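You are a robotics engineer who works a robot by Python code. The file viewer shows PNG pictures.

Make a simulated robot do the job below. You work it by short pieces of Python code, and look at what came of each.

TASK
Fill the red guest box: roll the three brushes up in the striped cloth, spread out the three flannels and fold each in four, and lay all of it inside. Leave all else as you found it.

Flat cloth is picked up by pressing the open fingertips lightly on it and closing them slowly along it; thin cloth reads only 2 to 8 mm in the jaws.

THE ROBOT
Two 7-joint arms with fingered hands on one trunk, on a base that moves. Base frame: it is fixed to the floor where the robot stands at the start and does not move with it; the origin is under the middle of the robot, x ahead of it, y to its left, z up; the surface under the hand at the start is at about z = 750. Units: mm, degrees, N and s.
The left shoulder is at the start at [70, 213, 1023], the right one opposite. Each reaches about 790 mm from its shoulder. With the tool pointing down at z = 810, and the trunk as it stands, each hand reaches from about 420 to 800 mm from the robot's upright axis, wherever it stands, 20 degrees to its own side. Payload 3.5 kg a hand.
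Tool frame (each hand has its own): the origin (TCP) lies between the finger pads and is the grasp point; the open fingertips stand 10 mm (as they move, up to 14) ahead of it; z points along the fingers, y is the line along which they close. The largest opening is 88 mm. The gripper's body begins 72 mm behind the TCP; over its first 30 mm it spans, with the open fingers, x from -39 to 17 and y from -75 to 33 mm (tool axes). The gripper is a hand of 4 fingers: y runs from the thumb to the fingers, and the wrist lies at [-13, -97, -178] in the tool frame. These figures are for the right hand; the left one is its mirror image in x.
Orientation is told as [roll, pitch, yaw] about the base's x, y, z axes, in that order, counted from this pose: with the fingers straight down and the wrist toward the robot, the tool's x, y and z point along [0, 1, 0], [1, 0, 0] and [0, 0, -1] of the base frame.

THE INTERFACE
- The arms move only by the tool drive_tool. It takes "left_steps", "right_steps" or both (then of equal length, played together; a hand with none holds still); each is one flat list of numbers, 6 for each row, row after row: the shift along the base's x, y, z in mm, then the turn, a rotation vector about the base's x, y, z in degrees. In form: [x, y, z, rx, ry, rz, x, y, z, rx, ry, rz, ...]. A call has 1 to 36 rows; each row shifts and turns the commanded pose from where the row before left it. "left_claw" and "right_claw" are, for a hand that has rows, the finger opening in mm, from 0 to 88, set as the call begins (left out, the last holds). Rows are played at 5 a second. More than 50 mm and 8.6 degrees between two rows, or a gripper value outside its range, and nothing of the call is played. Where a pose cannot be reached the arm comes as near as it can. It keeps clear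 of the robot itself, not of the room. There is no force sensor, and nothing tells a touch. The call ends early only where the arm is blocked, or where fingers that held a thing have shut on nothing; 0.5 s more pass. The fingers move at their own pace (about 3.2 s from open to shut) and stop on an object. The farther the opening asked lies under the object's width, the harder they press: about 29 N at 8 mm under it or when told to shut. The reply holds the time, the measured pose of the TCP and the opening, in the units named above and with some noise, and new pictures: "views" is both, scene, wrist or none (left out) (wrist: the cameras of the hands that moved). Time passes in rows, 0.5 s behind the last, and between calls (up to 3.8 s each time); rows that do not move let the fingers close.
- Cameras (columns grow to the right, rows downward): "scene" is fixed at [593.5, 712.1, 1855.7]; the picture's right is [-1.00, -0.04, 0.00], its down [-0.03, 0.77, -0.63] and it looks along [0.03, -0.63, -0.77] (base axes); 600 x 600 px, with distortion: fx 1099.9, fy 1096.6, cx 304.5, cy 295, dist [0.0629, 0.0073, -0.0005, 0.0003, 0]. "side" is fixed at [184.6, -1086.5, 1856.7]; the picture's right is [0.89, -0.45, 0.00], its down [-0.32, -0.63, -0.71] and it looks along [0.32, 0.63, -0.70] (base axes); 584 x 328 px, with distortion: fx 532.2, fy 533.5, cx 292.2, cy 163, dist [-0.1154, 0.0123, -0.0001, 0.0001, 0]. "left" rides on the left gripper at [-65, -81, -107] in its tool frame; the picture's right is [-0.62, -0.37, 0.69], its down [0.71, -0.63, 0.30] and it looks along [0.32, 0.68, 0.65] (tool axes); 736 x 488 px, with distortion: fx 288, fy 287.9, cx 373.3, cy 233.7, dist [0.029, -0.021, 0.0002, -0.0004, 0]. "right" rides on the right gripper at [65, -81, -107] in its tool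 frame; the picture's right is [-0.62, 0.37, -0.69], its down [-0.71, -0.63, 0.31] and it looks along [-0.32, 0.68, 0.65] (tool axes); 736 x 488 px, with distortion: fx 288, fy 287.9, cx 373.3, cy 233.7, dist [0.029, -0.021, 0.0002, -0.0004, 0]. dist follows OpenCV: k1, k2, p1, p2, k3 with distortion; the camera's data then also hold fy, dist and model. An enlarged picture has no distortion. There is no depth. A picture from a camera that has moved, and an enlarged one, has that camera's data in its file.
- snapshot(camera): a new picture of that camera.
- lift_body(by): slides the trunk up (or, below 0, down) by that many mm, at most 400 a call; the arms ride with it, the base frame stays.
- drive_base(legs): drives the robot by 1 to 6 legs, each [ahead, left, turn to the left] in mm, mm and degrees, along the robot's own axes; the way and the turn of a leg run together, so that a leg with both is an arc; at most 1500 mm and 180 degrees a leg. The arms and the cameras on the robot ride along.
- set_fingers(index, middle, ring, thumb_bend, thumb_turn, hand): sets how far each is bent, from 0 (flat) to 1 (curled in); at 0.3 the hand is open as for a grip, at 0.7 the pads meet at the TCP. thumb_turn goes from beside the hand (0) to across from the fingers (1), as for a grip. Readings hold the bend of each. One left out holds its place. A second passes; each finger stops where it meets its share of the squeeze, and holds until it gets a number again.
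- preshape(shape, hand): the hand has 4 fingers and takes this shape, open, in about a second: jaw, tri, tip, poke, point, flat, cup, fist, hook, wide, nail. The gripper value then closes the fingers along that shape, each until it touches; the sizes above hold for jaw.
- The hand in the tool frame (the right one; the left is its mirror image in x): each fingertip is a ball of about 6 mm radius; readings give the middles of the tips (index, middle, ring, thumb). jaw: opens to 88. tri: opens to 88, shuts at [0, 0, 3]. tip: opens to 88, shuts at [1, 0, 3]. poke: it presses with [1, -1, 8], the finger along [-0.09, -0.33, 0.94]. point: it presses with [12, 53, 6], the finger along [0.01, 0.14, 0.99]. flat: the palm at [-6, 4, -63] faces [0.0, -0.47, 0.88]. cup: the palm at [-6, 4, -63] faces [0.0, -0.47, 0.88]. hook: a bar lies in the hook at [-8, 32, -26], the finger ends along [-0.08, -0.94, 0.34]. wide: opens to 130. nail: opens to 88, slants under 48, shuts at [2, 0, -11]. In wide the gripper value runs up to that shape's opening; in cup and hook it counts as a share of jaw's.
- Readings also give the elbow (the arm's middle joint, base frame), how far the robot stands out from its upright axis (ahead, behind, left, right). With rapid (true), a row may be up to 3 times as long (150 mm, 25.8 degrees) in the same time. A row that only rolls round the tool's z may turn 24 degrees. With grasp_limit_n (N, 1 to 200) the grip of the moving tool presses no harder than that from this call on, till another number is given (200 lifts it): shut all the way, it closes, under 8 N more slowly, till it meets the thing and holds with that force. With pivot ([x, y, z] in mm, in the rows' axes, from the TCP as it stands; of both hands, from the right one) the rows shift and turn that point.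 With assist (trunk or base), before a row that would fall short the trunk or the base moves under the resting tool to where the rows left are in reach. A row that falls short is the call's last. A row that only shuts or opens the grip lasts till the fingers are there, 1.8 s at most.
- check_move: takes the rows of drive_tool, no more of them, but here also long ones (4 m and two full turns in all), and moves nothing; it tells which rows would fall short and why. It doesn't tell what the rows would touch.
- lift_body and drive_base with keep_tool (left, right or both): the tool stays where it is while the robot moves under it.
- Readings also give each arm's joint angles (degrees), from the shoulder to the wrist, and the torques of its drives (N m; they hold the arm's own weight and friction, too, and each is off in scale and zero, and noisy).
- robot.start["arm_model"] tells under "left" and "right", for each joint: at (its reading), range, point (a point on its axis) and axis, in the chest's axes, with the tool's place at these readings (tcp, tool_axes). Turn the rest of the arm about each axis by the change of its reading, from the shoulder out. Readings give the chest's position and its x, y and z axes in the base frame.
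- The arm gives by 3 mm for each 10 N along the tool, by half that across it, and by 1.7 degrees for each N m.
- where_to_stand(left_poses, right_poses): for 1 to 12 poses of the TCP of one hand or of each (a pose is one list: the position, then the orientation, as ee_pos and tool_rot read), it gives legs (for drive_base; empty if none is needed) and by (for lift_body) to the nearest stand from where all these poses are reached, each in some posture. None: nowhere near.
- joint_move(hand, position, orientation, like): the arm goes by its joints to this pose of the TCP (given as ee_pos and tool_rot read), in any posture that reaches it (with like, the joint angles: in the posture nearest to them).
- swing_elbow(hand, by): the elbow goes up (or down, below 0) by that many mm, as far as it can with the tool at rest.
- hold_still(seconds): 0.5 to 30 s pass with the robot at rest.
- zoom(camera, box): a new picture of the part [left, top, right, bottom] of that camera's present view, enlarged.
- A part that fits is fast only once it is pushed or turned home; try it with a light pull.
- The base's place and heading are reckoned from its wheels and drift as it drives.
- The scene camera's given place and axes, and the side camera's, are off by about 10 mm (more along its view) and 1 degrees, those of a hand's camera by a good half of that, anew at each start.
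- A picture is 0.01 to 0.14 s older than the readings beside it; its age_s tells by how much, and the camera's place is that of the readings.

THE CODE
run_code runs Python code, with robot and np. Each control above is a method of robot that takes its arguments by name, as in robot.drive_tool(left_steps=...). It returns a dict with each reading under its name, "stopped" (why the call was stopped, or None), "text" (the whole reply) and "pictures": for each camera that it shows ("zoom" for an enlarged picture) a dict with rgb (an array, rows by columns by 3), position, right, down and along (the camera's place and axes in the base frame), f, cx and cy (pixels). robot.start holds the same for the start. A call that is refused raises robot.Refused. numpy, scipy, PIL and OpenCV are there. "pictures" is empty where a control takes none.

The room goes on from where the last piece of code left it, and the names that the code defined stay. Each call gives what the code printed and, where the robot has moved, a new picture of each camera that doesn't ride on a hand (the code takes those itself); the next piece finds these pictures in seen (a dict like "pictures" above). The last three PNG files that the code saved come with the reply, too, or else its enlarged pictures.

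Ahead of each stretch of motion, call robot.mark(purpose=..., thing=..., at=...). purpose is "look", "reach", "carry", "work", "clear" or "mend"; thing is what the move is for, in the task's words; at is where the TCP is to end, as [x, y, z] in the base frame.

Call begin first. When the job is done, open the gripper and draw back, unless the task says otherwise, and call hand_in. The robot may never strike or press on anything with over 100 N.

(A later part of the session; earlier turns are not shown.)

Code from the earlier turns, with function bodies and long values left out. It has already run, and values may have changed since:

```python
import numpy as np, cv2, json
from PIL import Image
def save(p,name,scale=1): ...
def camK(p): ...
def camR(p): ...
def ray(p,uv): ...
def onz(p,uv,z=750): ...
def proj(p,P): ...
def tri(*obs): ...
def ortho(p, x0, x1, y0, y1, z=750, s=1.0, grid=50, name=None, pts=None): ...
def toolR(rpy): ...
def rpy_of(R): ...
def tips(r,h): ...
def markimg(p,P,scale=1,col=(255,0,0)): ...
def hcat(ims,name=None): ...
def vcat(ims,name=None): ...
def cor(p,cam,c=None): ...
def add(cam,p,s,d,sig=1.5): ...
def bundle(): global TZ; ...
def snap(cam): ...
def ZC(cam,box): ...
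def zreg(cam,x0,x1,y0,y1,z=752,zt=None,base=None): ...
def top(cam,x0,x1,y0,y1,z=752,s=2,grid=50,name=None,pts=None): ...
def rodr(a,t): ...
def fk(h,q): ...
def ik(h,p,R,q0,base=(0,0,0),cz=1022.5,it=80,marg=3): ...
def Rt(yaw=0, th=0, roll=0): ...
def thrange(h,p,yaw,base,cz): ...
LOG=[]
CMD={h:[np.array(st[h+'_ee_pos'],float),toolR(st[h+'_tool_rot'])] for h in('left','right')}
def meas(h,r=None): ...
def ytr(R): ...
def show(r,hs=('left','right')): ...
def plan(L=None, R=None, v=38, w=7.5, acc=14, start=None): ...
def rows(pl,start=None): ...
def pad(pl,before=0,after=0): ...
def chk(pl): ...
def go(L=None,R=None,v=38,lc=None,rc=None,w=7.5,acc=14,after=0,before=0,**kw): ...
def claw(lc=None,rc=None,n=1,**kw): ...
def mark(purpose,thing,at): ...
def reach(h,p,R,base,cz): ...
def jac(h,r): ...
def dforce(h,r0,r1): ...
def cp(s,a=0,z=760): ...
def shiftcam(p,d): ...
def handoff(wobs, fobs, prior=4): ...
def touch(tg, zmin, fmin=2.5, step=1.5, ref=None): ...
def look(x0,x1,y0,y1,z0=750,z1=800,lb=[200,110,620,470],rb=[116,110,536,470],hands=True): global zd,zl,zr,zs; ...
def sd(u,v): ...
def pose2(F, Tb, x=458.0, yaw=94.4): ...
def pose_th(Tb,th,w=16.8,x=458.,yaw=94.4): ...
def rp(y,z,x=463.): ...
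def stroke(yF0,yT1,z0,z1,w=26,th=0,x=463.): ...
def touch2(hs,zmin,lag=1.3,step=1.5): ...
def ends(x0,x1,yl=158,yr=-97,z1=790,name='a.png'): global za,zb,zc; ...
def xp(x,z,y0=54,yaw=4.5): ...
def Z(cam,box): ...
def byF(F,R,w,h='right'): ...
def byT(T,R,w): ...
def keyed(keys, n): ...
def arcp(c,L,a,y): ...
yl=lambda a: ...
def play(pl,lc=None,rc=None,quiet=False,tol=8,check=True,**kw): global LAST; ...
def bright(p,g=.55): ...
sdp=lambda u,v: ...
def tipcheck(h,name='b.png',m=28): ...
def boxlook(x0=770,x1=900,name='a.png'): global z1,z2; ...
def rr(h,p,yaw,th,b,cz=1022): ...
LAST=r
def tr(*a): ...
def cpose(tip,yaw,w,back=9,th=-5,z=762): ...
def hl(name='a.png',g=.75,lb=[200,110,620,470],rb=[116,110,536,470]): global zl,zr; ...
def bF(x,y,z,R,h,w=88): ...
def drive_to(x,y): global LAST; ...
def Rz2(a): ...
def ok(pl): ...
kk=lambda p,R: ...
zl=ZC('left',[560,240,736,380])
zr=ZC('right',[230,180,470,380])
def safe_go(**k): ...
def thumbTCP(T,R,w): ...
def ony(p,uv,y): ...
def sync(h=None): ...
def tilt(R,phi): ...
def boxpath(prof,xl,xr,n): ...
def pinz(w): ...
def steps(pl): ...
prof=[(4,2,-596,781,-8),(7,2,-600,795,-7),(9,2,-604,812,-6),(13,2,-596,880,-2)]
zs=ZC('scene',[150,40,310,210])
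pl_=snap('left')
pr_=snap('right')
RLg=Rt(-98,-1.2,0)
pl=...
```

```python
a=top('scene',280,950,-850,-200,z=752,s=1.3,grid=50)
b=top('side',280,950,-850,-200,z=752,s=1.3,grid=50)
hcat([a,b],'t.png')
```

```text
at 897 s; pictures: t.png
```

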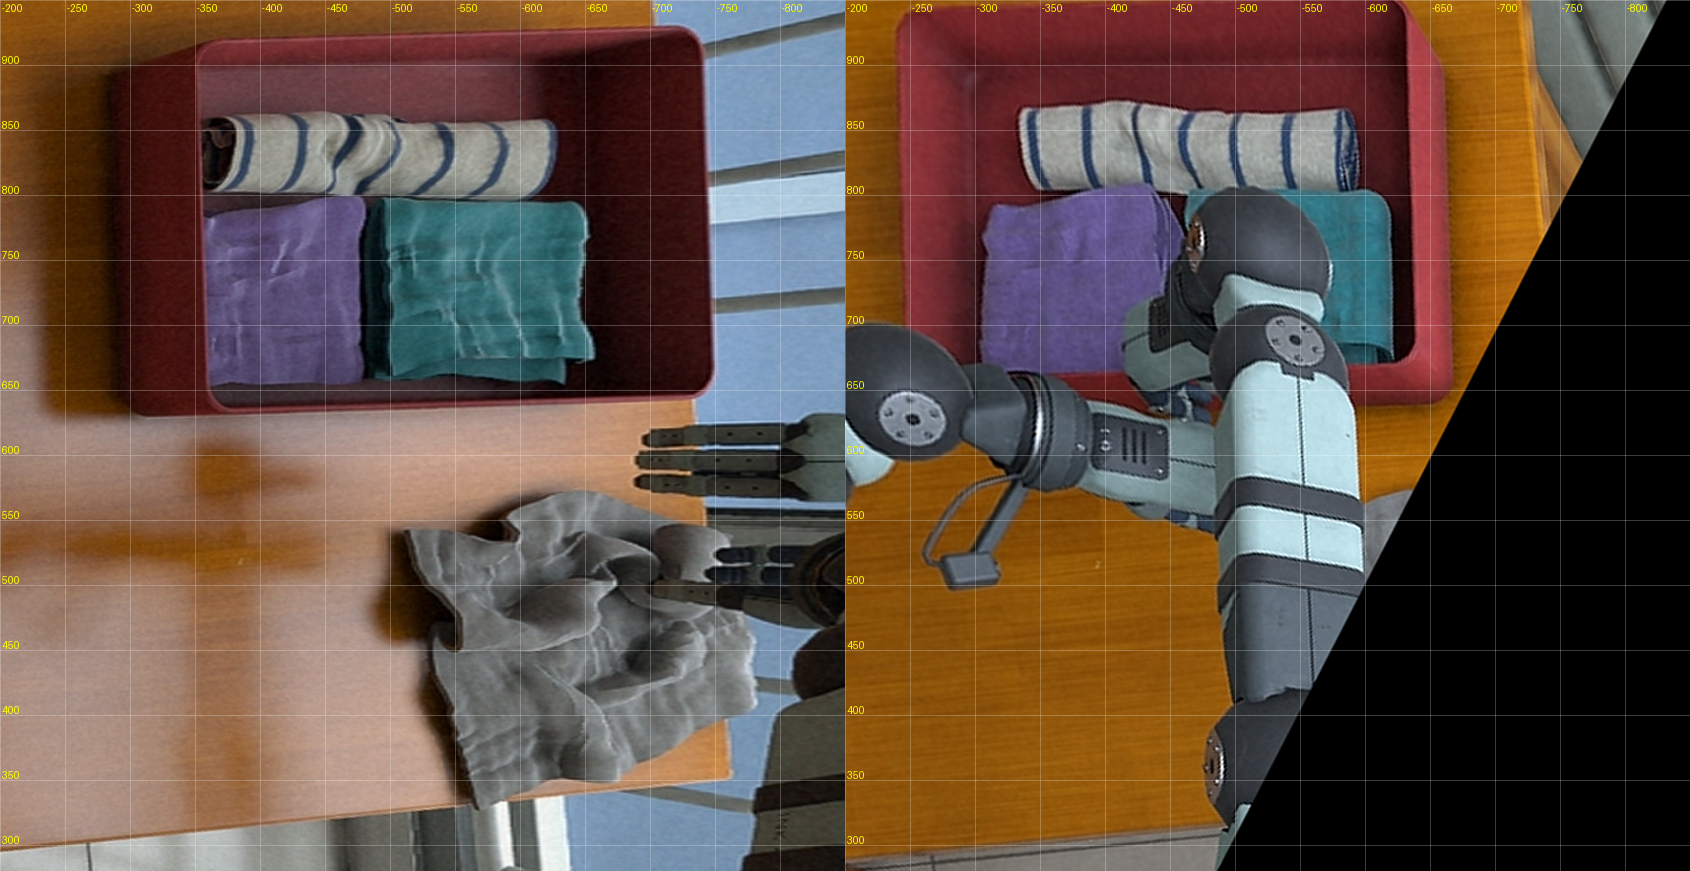

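```python
for i,(a,b) in enumerate(zip(pl['left'],pl['right'])): 
    if i%3==2: print(i,np.round(a[0]),np.round(b[0]))
print(steps(pl))
mark('reach','grey flannel',[519,-552,805])
r=play(pl,lc=44,rc=44,grasp_limit_n=200)
hl()
print(np.round(tips(LAST,'left')),np.round(tips(LAST,'right')))
```

```text
2 [ 506. -540.  878.] [ 583. -624.  884.]
5 [ 505. -530.  875.] [ 575. -658.  885.]
8 [ 506. -531.  870.] [ 536. -678.  884.]
11 [ 510. -535.  863.] [ 484. -689.  881.]
14 [ 513. -539.  853.] [ 443. -680.  875.]
17 [ 515. -543.  842.] [ 403. -641.  857.]
20 [ 517. -547.  825.] [ 378. -605.  835.]
23 [ 519. -552.  805.] [ 369. -585.  805.]
left max step 7.9 max turn 0.8
right max step 22.3 max turn 8.3
None
t 902.5 stopped: None base [-53.5, -438.2, 0.0] chest [-51.5, -441.6, 1022.3]
  left [ 518.2 -551.8  805.3] ytr [-98.1  -1.1   0.3] err [-0.8  0.2  0.3] w 42.3 q [102, -12, 28, 37, -23, -57, -61]
  right [ 366.8 -583.6  806.1] ytr [-40.1  -1.1  -0.1] err [-2.2  1.4  1.1] w 42.9 q [139, -4, 42, 130, 60, 1, 65]
[[ 509. -579.  802.]
 [ 524. -582.  802.]
 [ 537. -583.  806.]
 [ 523. -524.  802.]] [[ 392. -597.  803.]
 [ 382. -609.  803.]
 [ 374. -619.  807.]
 [ 344. -566.  804.]]
at 903 s; pictures: scene, side, a.png
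```

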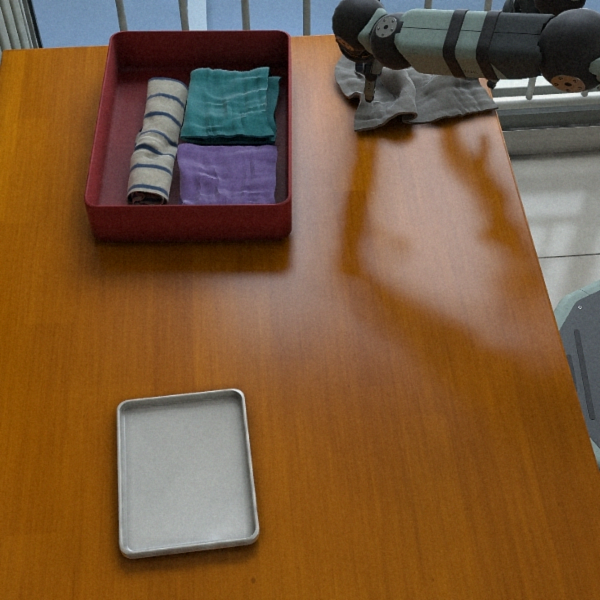

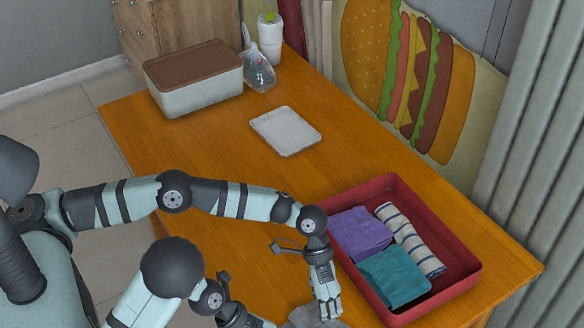

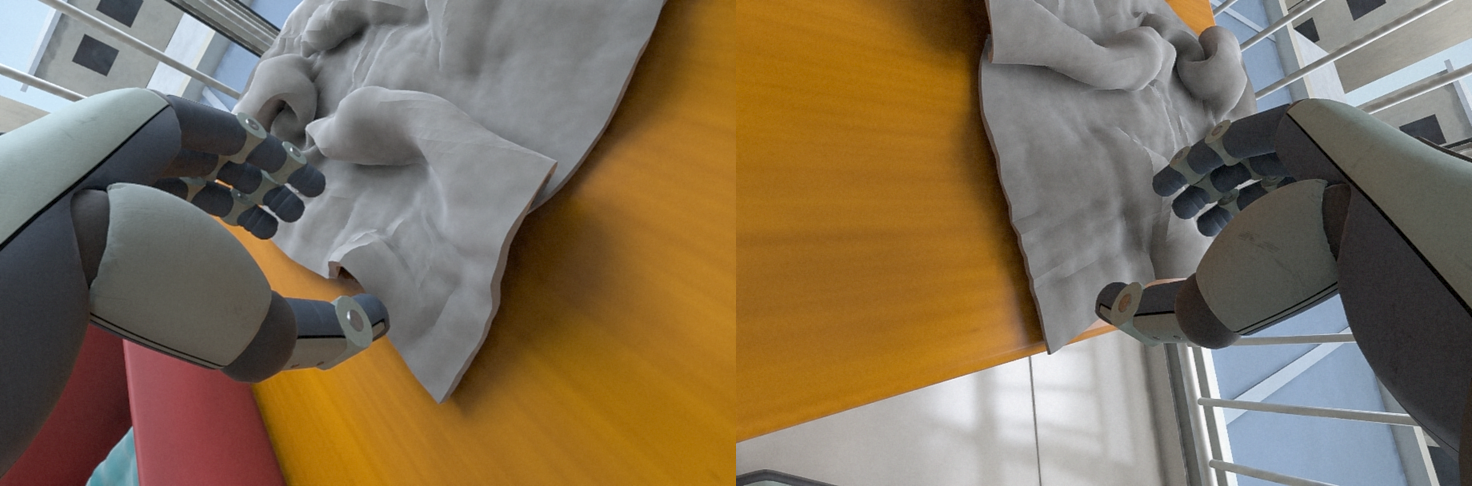

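```python
pL=snap('left'); pR=snap('right')
tl=tips(LAST,'left'); trr=tips(LAST,'right')
a=ortho(pL,430,600,-640,-470,755,4,20,None,[t[:2] for t in tl]) if False else None
a=top('left',430,600,-640,-470,z=755,s=4,grid=20)
b=top('right',290,460,-670,-500,z=755,s=4,grid=20)
hcat([a,b],'t.png')
sc=ZC('scene',[330,40,520,150]); save(sc,'s.png',1)
print(onz(zl,(443,402),755), onz(zr,(1050-736,352),752))
```

```text
[ 542.39797032 -502.8866989   755.        ] [ 329.70714717 -567.75386959  752.        ]
at 903 s; pictures: t.png, s.png
```

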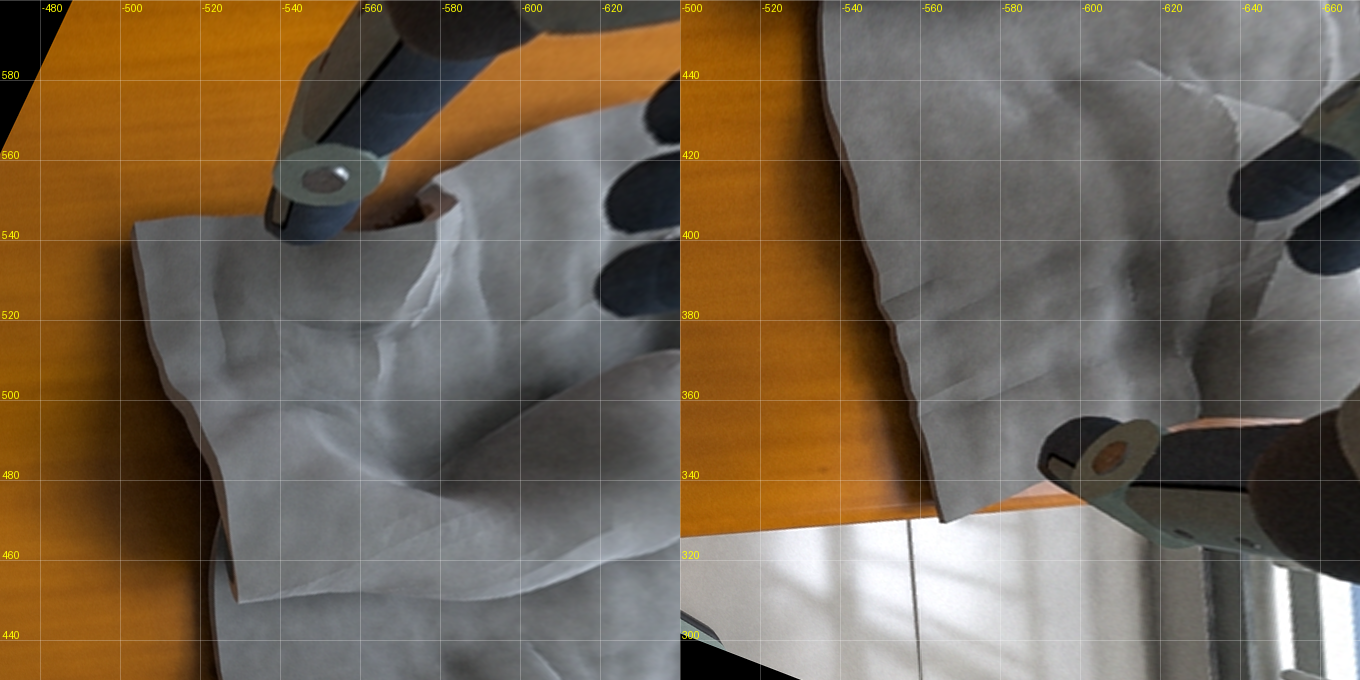

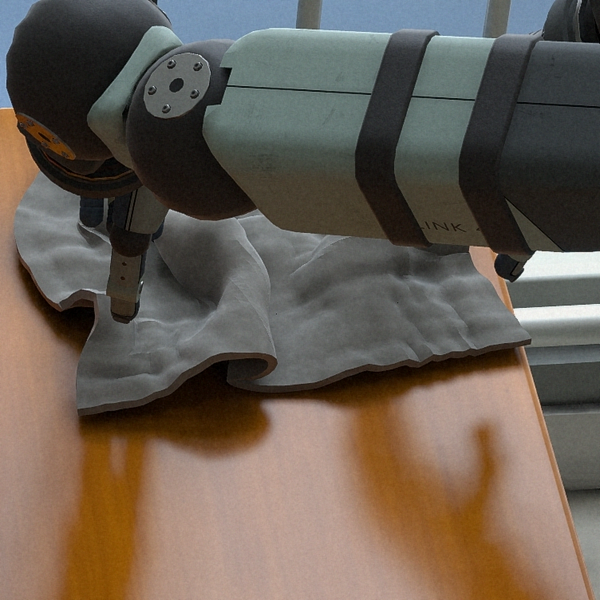

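```python
for yw in (-110,-118,-125):
    Rq=Rt(yw,-1.2,0); P=thumbTCP([530,-517,759],Rq,42)
    p2=plan(L=[(P+[0,0,8],Rq)],R=None,v=14)
    print(yw,np.round(P),robot.check_move(**rows(p2))['text'][:200])
    ft=np.array(LAST['left_fingertips']); print(np.round(P+ft@Rq.T))
print(robot.start['arm_model']['left'] if False else [j['range'] for j in robot.start['arm_model']['left']['joints']] if 'joints' in robot.start['arm_model']['left'] else robot.start['arm_model']['left'].keys())
z1=ZC('left',[330,220,500,390]); z2=ZC('scene',[335,80,415,140])
hcat([bright(z1,.75),bright(z2,.7)],'t.png')
```

```text
-110 [ 521. -542.  763.] left hand would fall short: row 4 (row 4: the arm is stretched; short by 6.0 mm and 2.0 degrees; the last pose is in reach with the trunk moved by -50.0 mm; with assist the robot looks for a place fro
[[ 506. -567.  760.]
 [ 521. -573.  759.]
 [ 533. -577.  764.]
 [ 531. -516.  760.]]
-118 [ 517. -541.  763.] left hand would fall short: row 3, 4 (row 3: the arm is stretched; short by 10.0 mm and 5.0 degrees; no clear posture reaches the last pose from here; it does with the base 100.0 mm ahead and 0.0 to t
[[ 500. -563.  760.]
 [ 513. -571.  759.]
 [ 525. -576.  764.]
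 [ 531. -516.  760.]]
-125 [ 515. -539.  763.] left hand would fall short: row 3, 4, 5 (row 3: the arm is stretched; short by 7.0 mm and 5.0 degrees; no clear posture reaches the last pose from here; it does with the base 100.0 mm ahead and 0.0 to
[[ 494. -559.  760.]
 [ 507. -569.  759.]
 [ 518. -575.  764.]
 [ 531. -517.  760.]]
dict_keys(['at', 'range', 'point', 'axis', 'slides', 'tcp', 'tool_axes'])
at 903 s; pictures: scene, side, t.png
```

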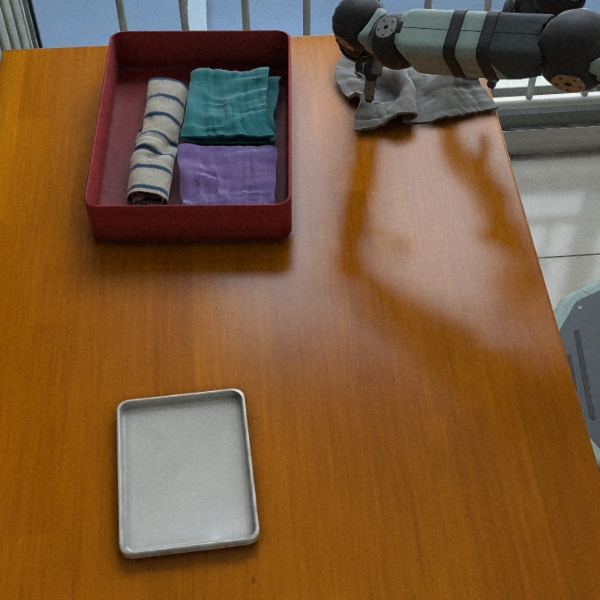

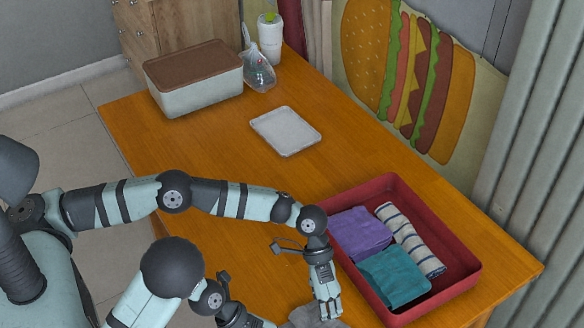

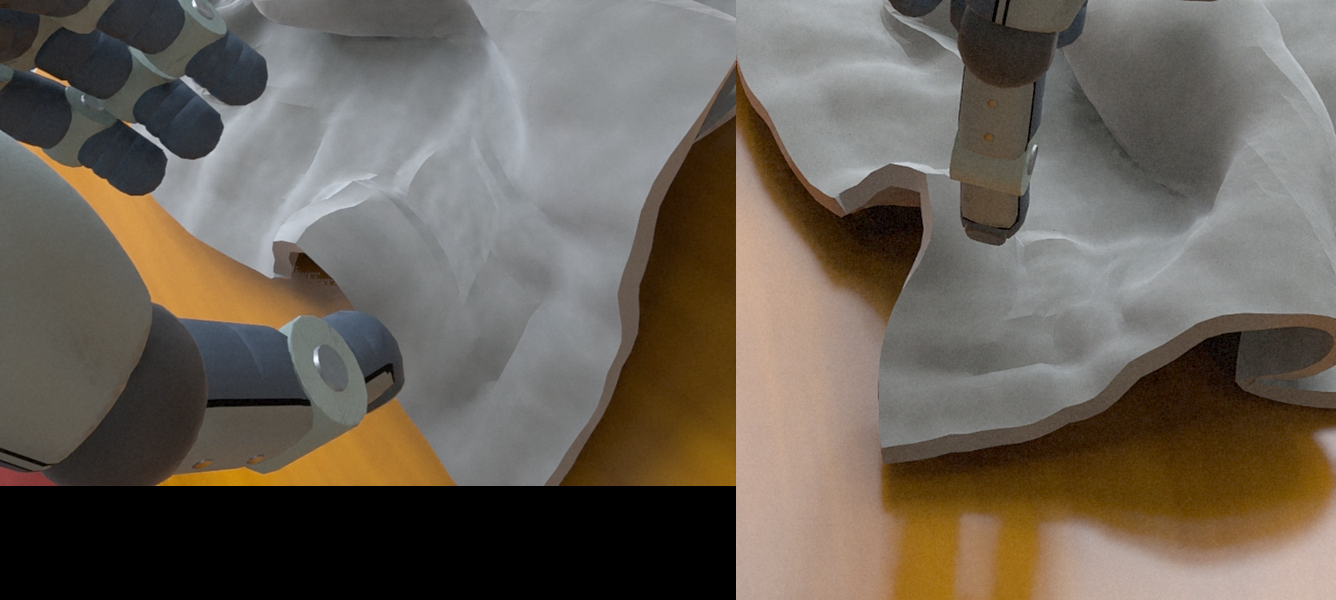

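```python
print(np.round(pR['position']),np.round(pL['position']))
z1=ZC('right',[230,170,430,330]); z2=ZC('scene',[410,55,510,130]); z3=ZC('left',[360,20,600,220])
hcat([bright(z1,.75),bright(z2,.7),bright(z3,.75)],'t.png')
for yw,T in ((-98,[520,-519,759]),(-102,[523,-518,759])):
    Rq=Rt(yw,-1.2,0); P=thumbTCP(T,Rq,42)
    p2=plan(L=[(P+[0,0,-3],Rq)],R=None,v=14)
    print(yw,np.round(P),robot.check_move(**rows(p2))['text'][:200])
```

```text
[ 342. -477.  917.] [ 468. -464.  905.]
-98 [ 516. -546.  763.] every row is in reach
left fingertips at the last pose, as now bent (base frame): [[507.0, -573.0, 758.0], [521.0, -575.0, 757.0], [534.0, -577.0, 761.0], [519.0, -518.0, 758.0]]
-102 [ 517. -544.  763.] every row is in reach
left fingertips at the last pose, as now bent (base frame): [[506.0, -571.0, 758.0], [520.0, -574.0, 757.0], [533.0, -577.0, 761.0], [522.0, -517.0, 758.0]]
at 903 s; pictures: scene, side
```

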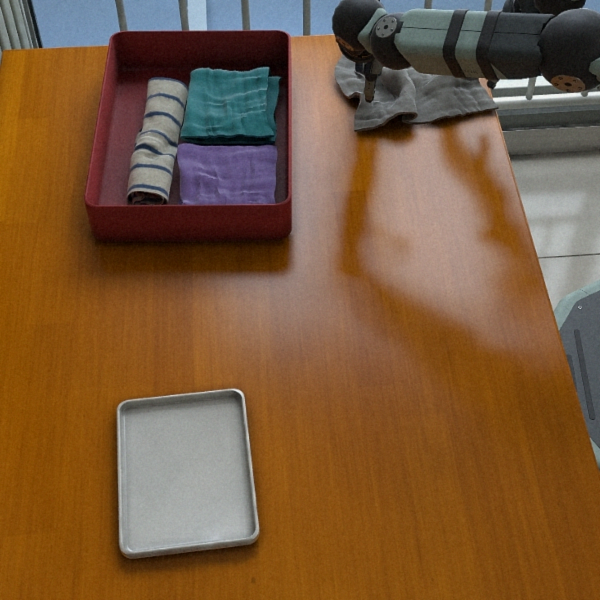

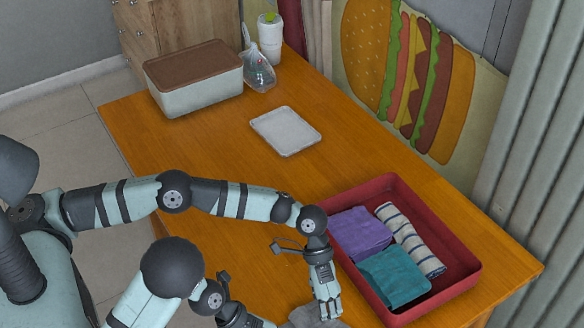

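View t.png

```text
The path t.png is not an absolute path, it should start with `/`. Maybe you meant /t.png?
```

```python
hcat([bright(z1,.75),bright(z2,.7),bright(z3,.75)],'u.png'); import os; print(os.getcwd())
```

```text
/workdir/runs/start0
at 903 s; pictures: none, as the robot has not moved
```

```python
print(Image.open('u.png').size)
hcat([bright(z1,.75),bright(z2,.7)],'v.png'); bright(z3,.75).save('w.png')
```

```text
(2072, 600)
at 903 s; pictures: v.png, w.png
```

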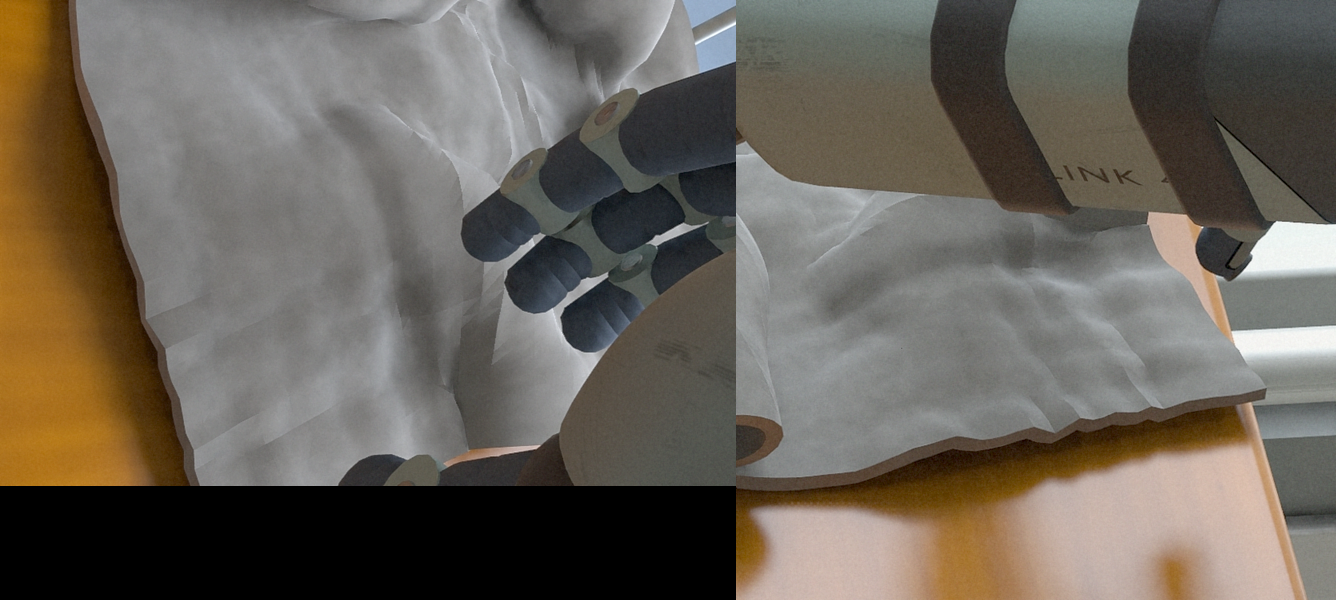

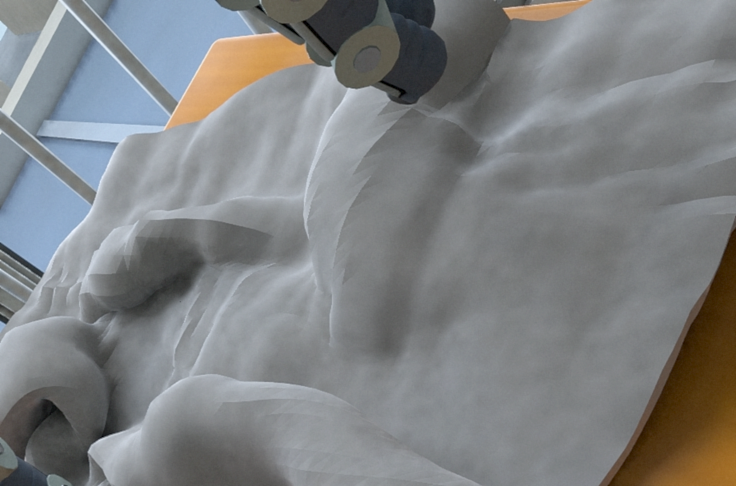

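```python
RLg=Rt(-102,-1.2,0); RRg=Rt(-25,-1.2,0)
PL=thumbTCP([523,-518,760.5],RLg,43); PR=thumbTCP([350,-573,760.5],RRg,43)
print(PL,PR)
mark('reach','grey flannel',list(np.round(PL)))
go(L=[(PL+[0,0,10],RLg),(PL,RLg)],R=[(PR+[0,0,10],RRg),(PR,RRg)],v=[16,7],after=1)
touch2(['left','right'],758,lag=1.2)
hl()
print(np.round(tips(LAST,'left'),1),np.round(tips(LAST,'right'),1))
```

```text
[ 517.29761582 -544.82760832  764.27521473] [ 374.85726113 -584.59113122  764.27521473]
t 904.9 stopped: None base [-53.5, -438.2, 0.0] chest [-51.5, -441.6, 1022.3]
  left [ 517.4 -544.4  764.6] ytr [-1.019e+02 -1.100e+00  1.000e-01] err [0.1 0.4 0.3] w 42.3 q [94, -13, 28, 29, -23, -61, -67]
  right [ 373.8 -583.9  764.8] ytr [-25.   -1.1  -0.2] err [-1.1  0.7  0.5] w 43.2 q [132, -3, 36, 131, 54, 19, 53]
{'left': (764.3, 0.3), 'right': (764.3, 0.5)}
{'left': (762.8, 1.3), 'right': (762.8, 1.5)}
[[ 505.5 -571.3  761.2]
 [ 520.4 -575.3  760.6]
 [ 533.3 -577.1  765. ]
 [ 522.6 -517.7  761.2]] [[ 401.4 -591.1  761.4]
 [ 395.1 -604.3  761.1]
 [ 389.6 -616.3  765.1]
 [ 348.2 -571.1  760.1]]
at 906 s; pictures: scene, side, a.png
```

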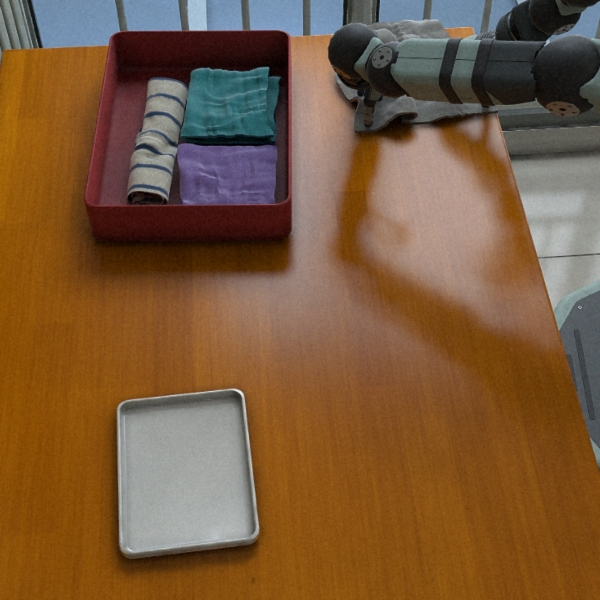

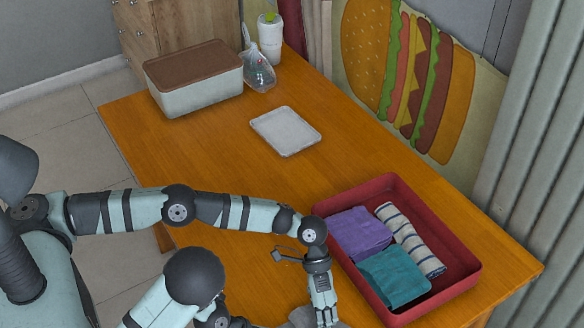

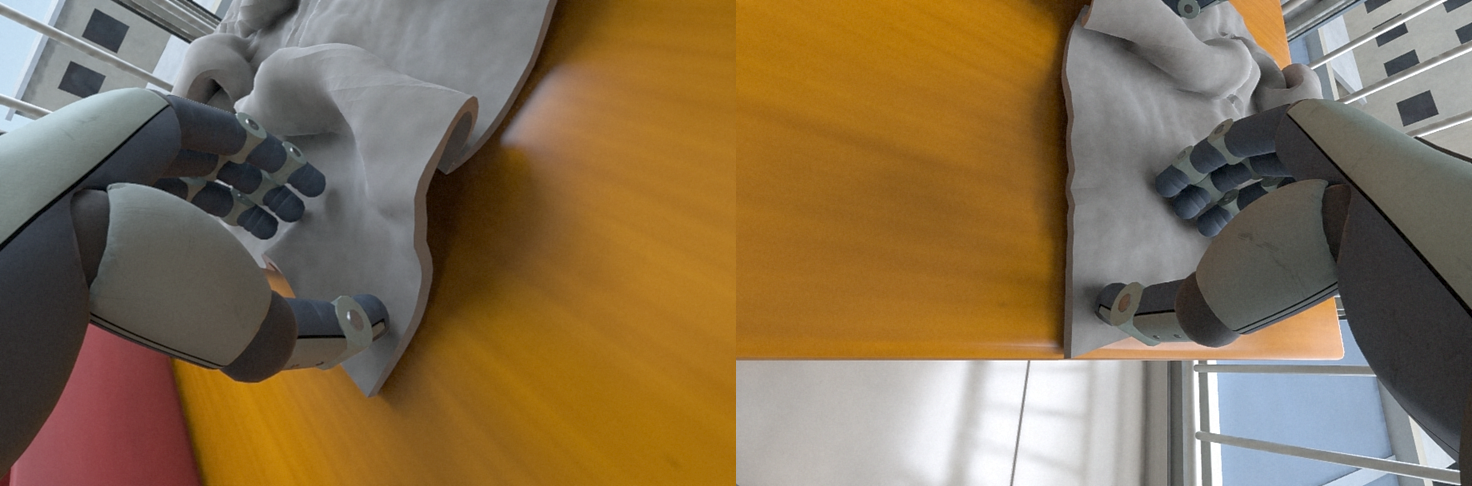

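```python
claw(lc=0,rc=0,n=12,grasp_limit_n=10)
hl()
```

```text
t 913.6 stopped: None base [-53.5, -438.2, 0.0] chest [-51.6, -441.5, 1022.3]
  left [ 516.  -544.7  763.9] ytr [-1.019e+02 -1.100e+00  1.000e-01] err [-1.3  0.1  1.1] w 0.0 q [94, -13, 28, 29, -23, -60, -67]
  right [ 374.2 -584.3  764.9] ytr [-25.   -1.2  -0.2] err [-0.7  0.3  2.1] w 0.0 q [132, -3, 36, 131, 54, 19, 53]
at 914 s; pictures: scene, side, a.png
```

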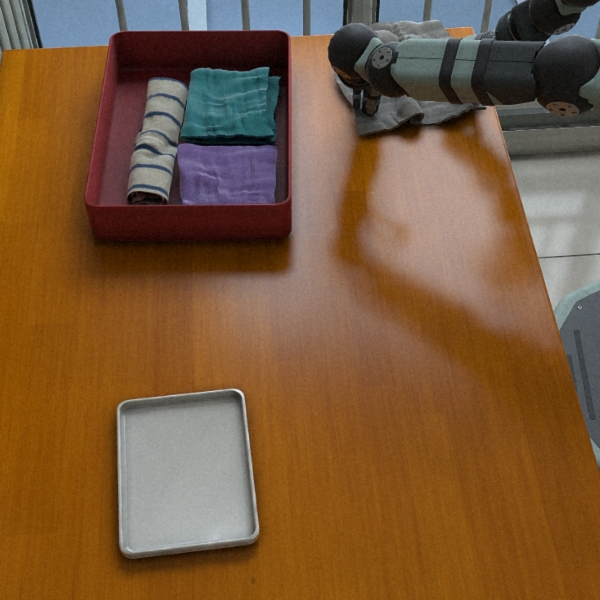

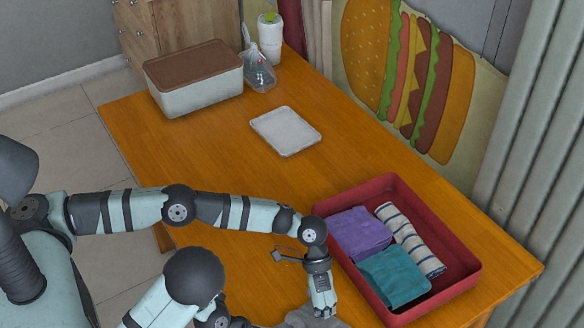

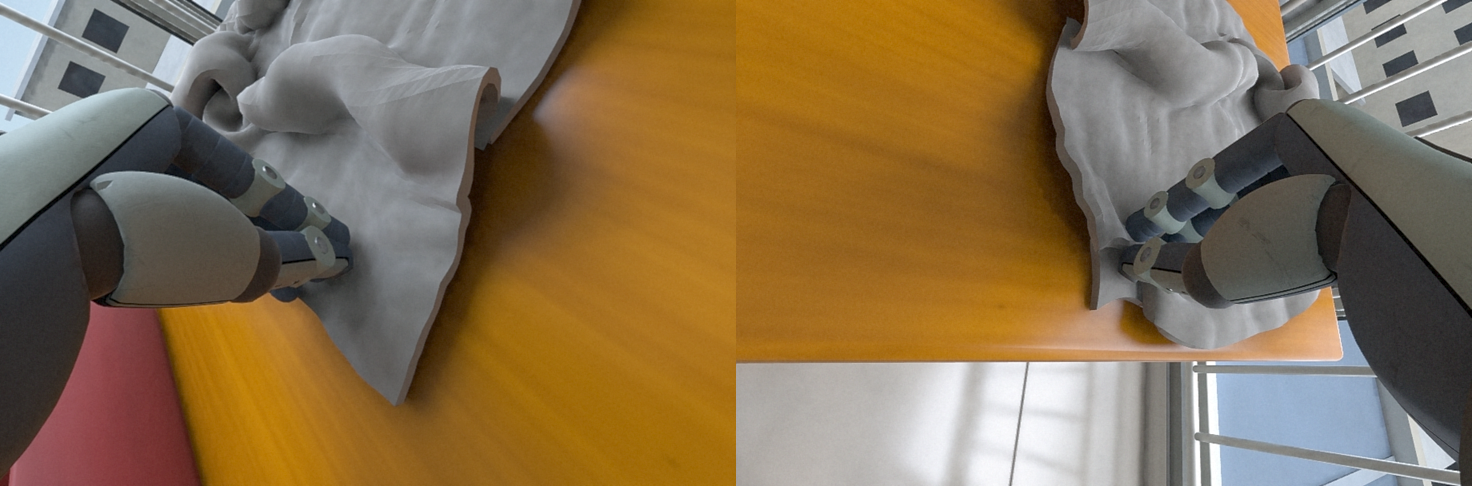

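```python
z1=ZC('left',[330,250,450,370]); z2=ZC('right',[290,250,410,370]); 
hcat([bright(z1,.65),bright(z2,.65)],'v.png')
z3=ZC('scene',[335,75,415,145]); bright(z3,.7).save('w.png')
print(LAST['text'][:1500])
print([ (l.get('time'),l.get('left_gripper',None)) for l in LOG[-3:]], LOG[-1].keys())
```

```text
time: 913.6
left_ee_pos: [516.0, -544.7, 763.9]
left_tool_rot: [0.1, -1.1, -101.9]
left_width: 0.0
left_shape: jaw
left_bend: [0.7, 0.72, 0.72, 0.7, 1.0]
left_fingertips: [[-3.5, 1.6, 2.8], [9.2, -2.0, 2.9], [23.3, -0.9, 0.0], [0.9, -3.6, 2.9]]
left_joint angles: [93.8, -13.2, 27.7, 29.4, -23.2, -60.3, -66.6]
left_joint torques: [19.07, 0.43, 2.53, -3.21, -0.54, 0.17, 0.13]
left_elbow: [301.1, -310.0, 1016.0]
right_ee_pos: [374.2, -584.3, 764.9]
right_tool_rot: [-0.2, -1.2, -25.0]
right_width: 0.0
right_shape: jaw
right_bend: [0.7, 0.71, 0.72, 0.7, 1.0]
right_fingertips: [[5.7, 0.8, 2.6], [-9.7, 0.6, 4.8], [-22.7, -1.7, 0.3], [0.1, -11.7, 3.8]]
right_joint angles: [132.3, -2.7, 35.7, 131.1, 54.1, 18.7, 53.2]
right_joint torques: [9.88, 1.6, 1.31, -0.59, 0.13, -0.18, -0.03]
right_elbow: [246.9, -624.1, 1203.0]
left joints allow a turn about the tool's z of: [0.0, -80.0]
right joints allow a turn about the tool's z of: [180.0, -220.0]
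trunk travel left (down, up): [-586.0, 254.0]
robot x, y, heading: [-53.5, -438.2, 0.0]
stands out: [660.0, 260.0, 280.0, 270.0]
chest position: [-51.6, -441.5, 1022.3]
chest axes: [[1.0, -0.0043, -0.0033], [0.0043, 1.0, 0.0002], [0.0033, -0.0002, 1.0]]
[(904.9, None), (906.1, None), (913.6, None)] dict_keys(['stopped', 'text', 'time', 'left_ee_pos', 'left_tool_rot', 'left_width', 'left_shape', 'left_bend', 'left_fingertips', 'left_joint angles', 'left_joint torques', 'left_elbow', 'right_ee_pos', 'right_tool_rot', 'right_width', 'right_shape', 'right_bend', 'right_fingertips', 'right_joint angles', 'right_joint torques', 'right_elbow', "left joints allow a turn about the tool's z of", "right joints allow a turn about the tool's z of", 'trunk travel left (down, up)', 'robot x, y, heading', 'stands out', 'chest position', 'chest axes'])
at 917 s; pictures: v.png, w.png
```

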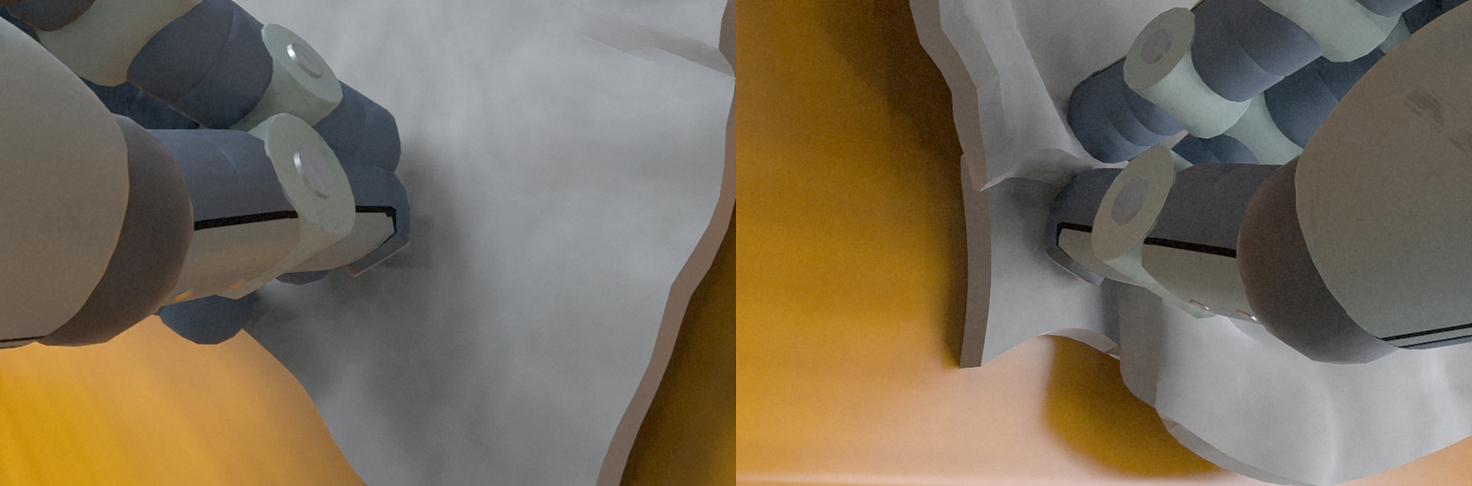

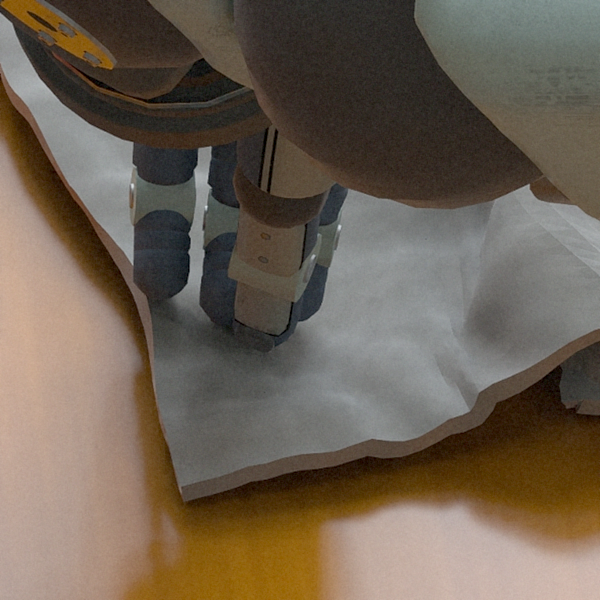

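```python
a=top('left',430,600,-640,-470,z=755,s=4,grid=20)
b=top('scene',430,600,-640,-470,z=755,s=4,grid=20)
hcat([a,b],'v.png')
for l in LOG:
    if 'left_width' in l and (0<=l['left_width']<9 and 0<=l['right_width']<9) and l['time']>450 and abs(l['left_ee_pos'][2]-763)<4: print(l['time'],l['left_width'],l['right_width'],l['left_fingertips'][0][1],l['left_fingertips'][3][1],l['right_fingertips'][0][1],l['right_fingertips'][3][1],l['left_ee_pos'][2],l['right_ee_pos'][2])
```

```text
541.4 0.0 0.0 -0.7 -8.6 4.9 -14.1 766.7 766.4
560.6 0.0 0.0 5.0 -11.9 4.0 -11.1 762.4 764.3
753.2 0.0 0.0 3.4 -12.9 2.0 -12.0 761.3 763.7
779.7 0.0 0.6 -1.1 -19.0 1.7 -16.2 764.1 765.6
913.6 0.0 0.0 1.6 -3.6 0.8 -11.7 763.9 764.9
at 920 s; pictures: v.png
```

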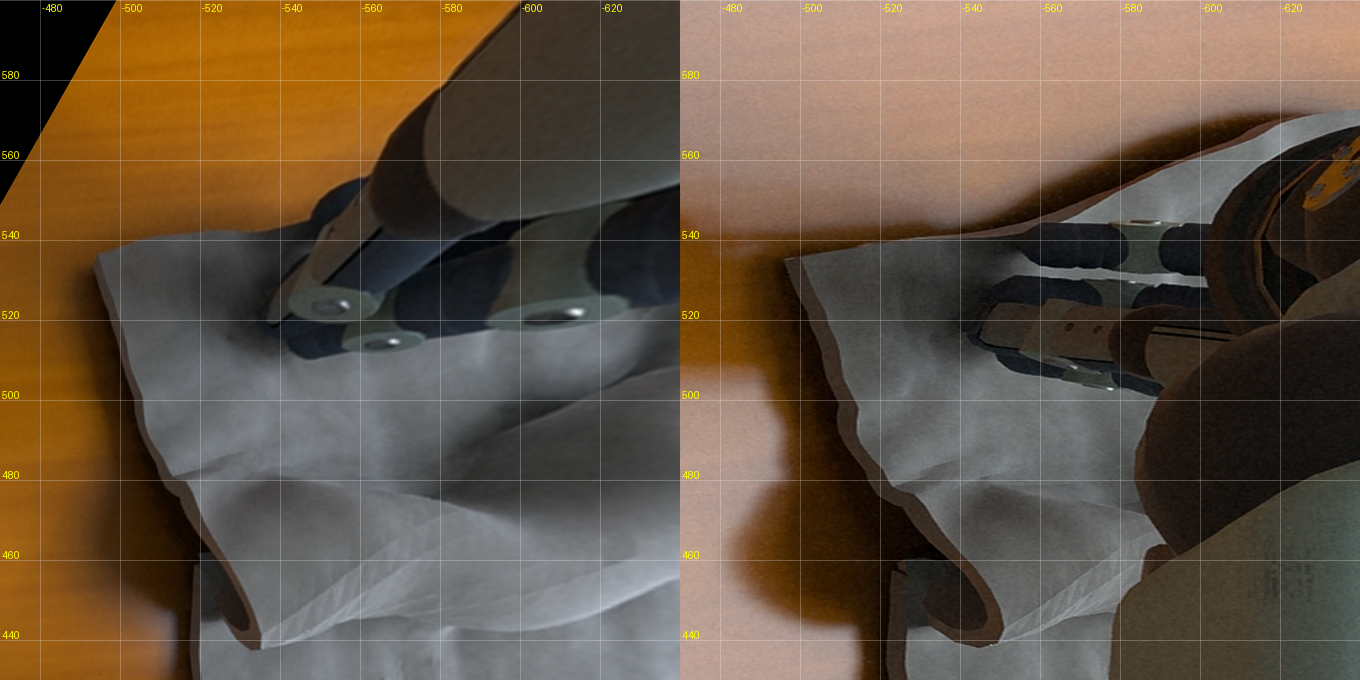

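```python
RLg=Rt(-102,-1.8,0); PL=thumbTCP([521,-512,759.5],RLg,46); print(PL)
mark('mend','grey flannel',list(np.round(PL)))
c=CMD['left'][0]
play({'left':[(c+[0,0,6],CMD['left'][1]),(c+[0,1,10],RLg)]},quiet=True)
pth=keyed([(0,CMD['left'][0],RLg),(5,PL+[0,0,10],RLg),(8,PL+[0,0,3],RLg),(10,PL,RLg)],10)
play({'left':pth},lc=46,grasp_limit_n=200)
touch2(['left'],758,lag=1.7)
hl(); print(np.round(tips(LAST,'left'),1), LAST['right_fingertips'])
```

```text
[ 514.99443426 -540.25396543  763.60933301]
t 924.1 stopped: None base [-53.5, -438.2, 0.0] chest [-51.6, -441.5, 1022.3]
  left [ 513.6 -540.6  764.5] ytr [-101.9   -1.8    0.2] err [-1.4 -0.3  0.9] w 45.2 q [96, -12, 27, 33, -25, -58, -66]
{'left': (763.6, 0.9)}
{'left': (762.1, 0.5)}
{'left': (760.6, 0.8)}
{'left': (759.1, 1.5)}
[[ 503.1 -567.   757.8]
 [ 517.7 -571.3  758.8]
 [ 530.6 -573.4  761.5]
 [ 520.  -510.7  758.2]] [[5.7, 0.8, 2.6], [-9.7, 0.6, 4.8], [-22.7, -1.7, 0.3], [0.1, -11.7, 3.8]]
at 926 s; pictures: scene, side, a.png
```

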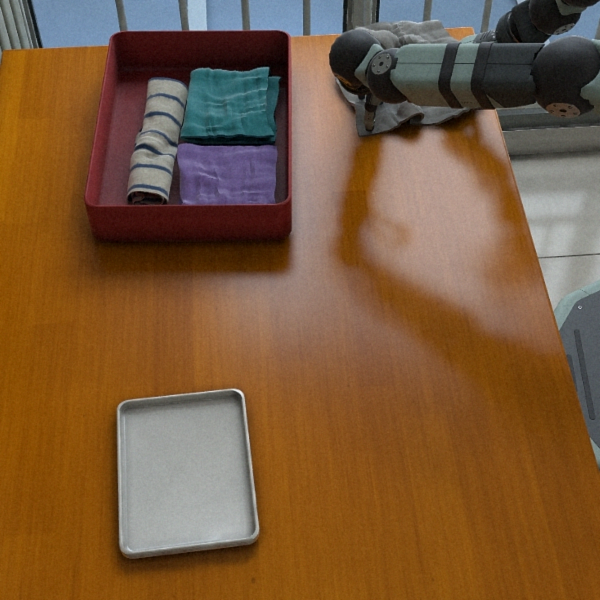

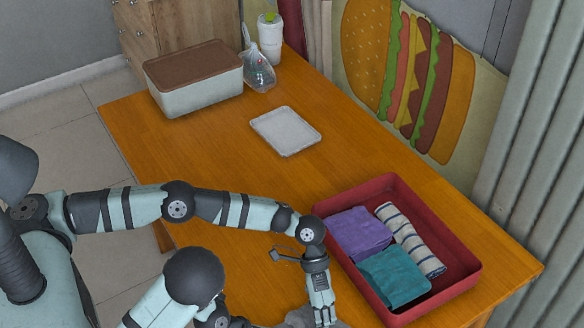

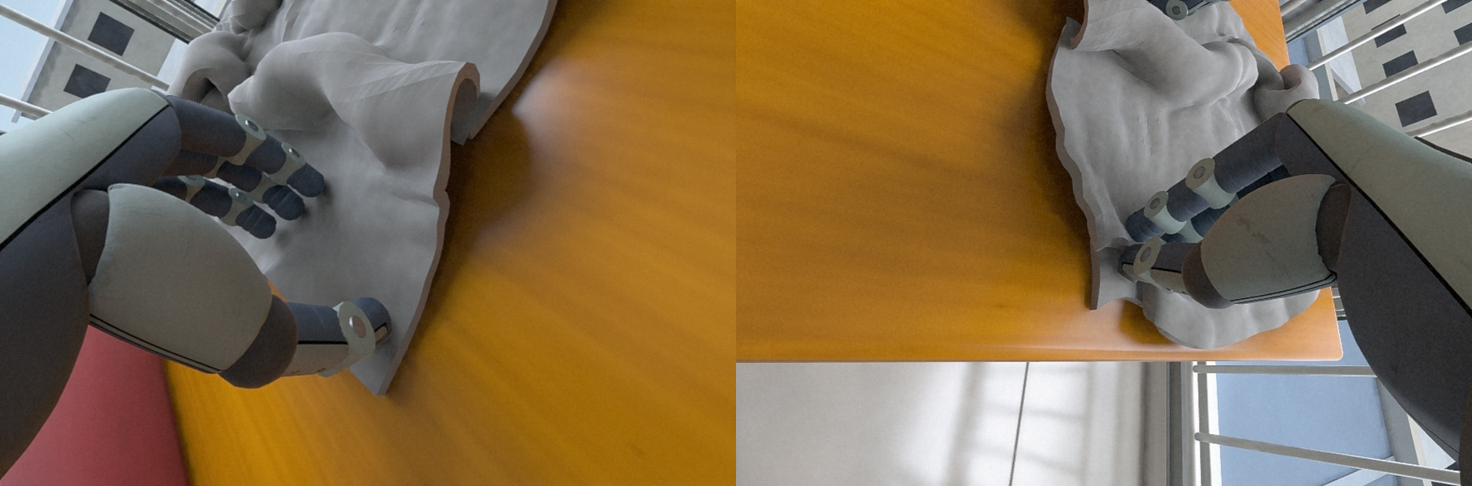

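```python
claw(lc=0,n=12,grasp_limit_n=10)
z1=ZC('left',[310,220,480,390]); z2=ZC('right',[270,220,440,390]); 
hcat([bright(z1,.65),bright(z2,.65)],'v.png')
print(LAST['left_fingertips'],LAST['right_fingertips'])
```

```text
t 930.6 stopped: None base [-53.5, -438.2, 0.0] chest [-52.0, -441.3, 1022.3]
  left [ 513.9 -540.5  761.1] ytr [-101.9   -1.7    0.2] err [-1.1 -0.2  2. ] w 0.0 q [95, -12, 27, 32, -25, -58, -66]
[[-2.8, 4.8, 3.9], [8.8, 4.0, 4.0], [23.0, -1.8, 0.9], [-0.3, -11.5, 3.0]] [[5.7, 0.8, 2.6], [-9.7, 0.6, 4.8], [-22.7, -1.7, 0.3], [0.1, -11.7, 3.8]]
at 931 s; pictures: scene, side, v.png
```

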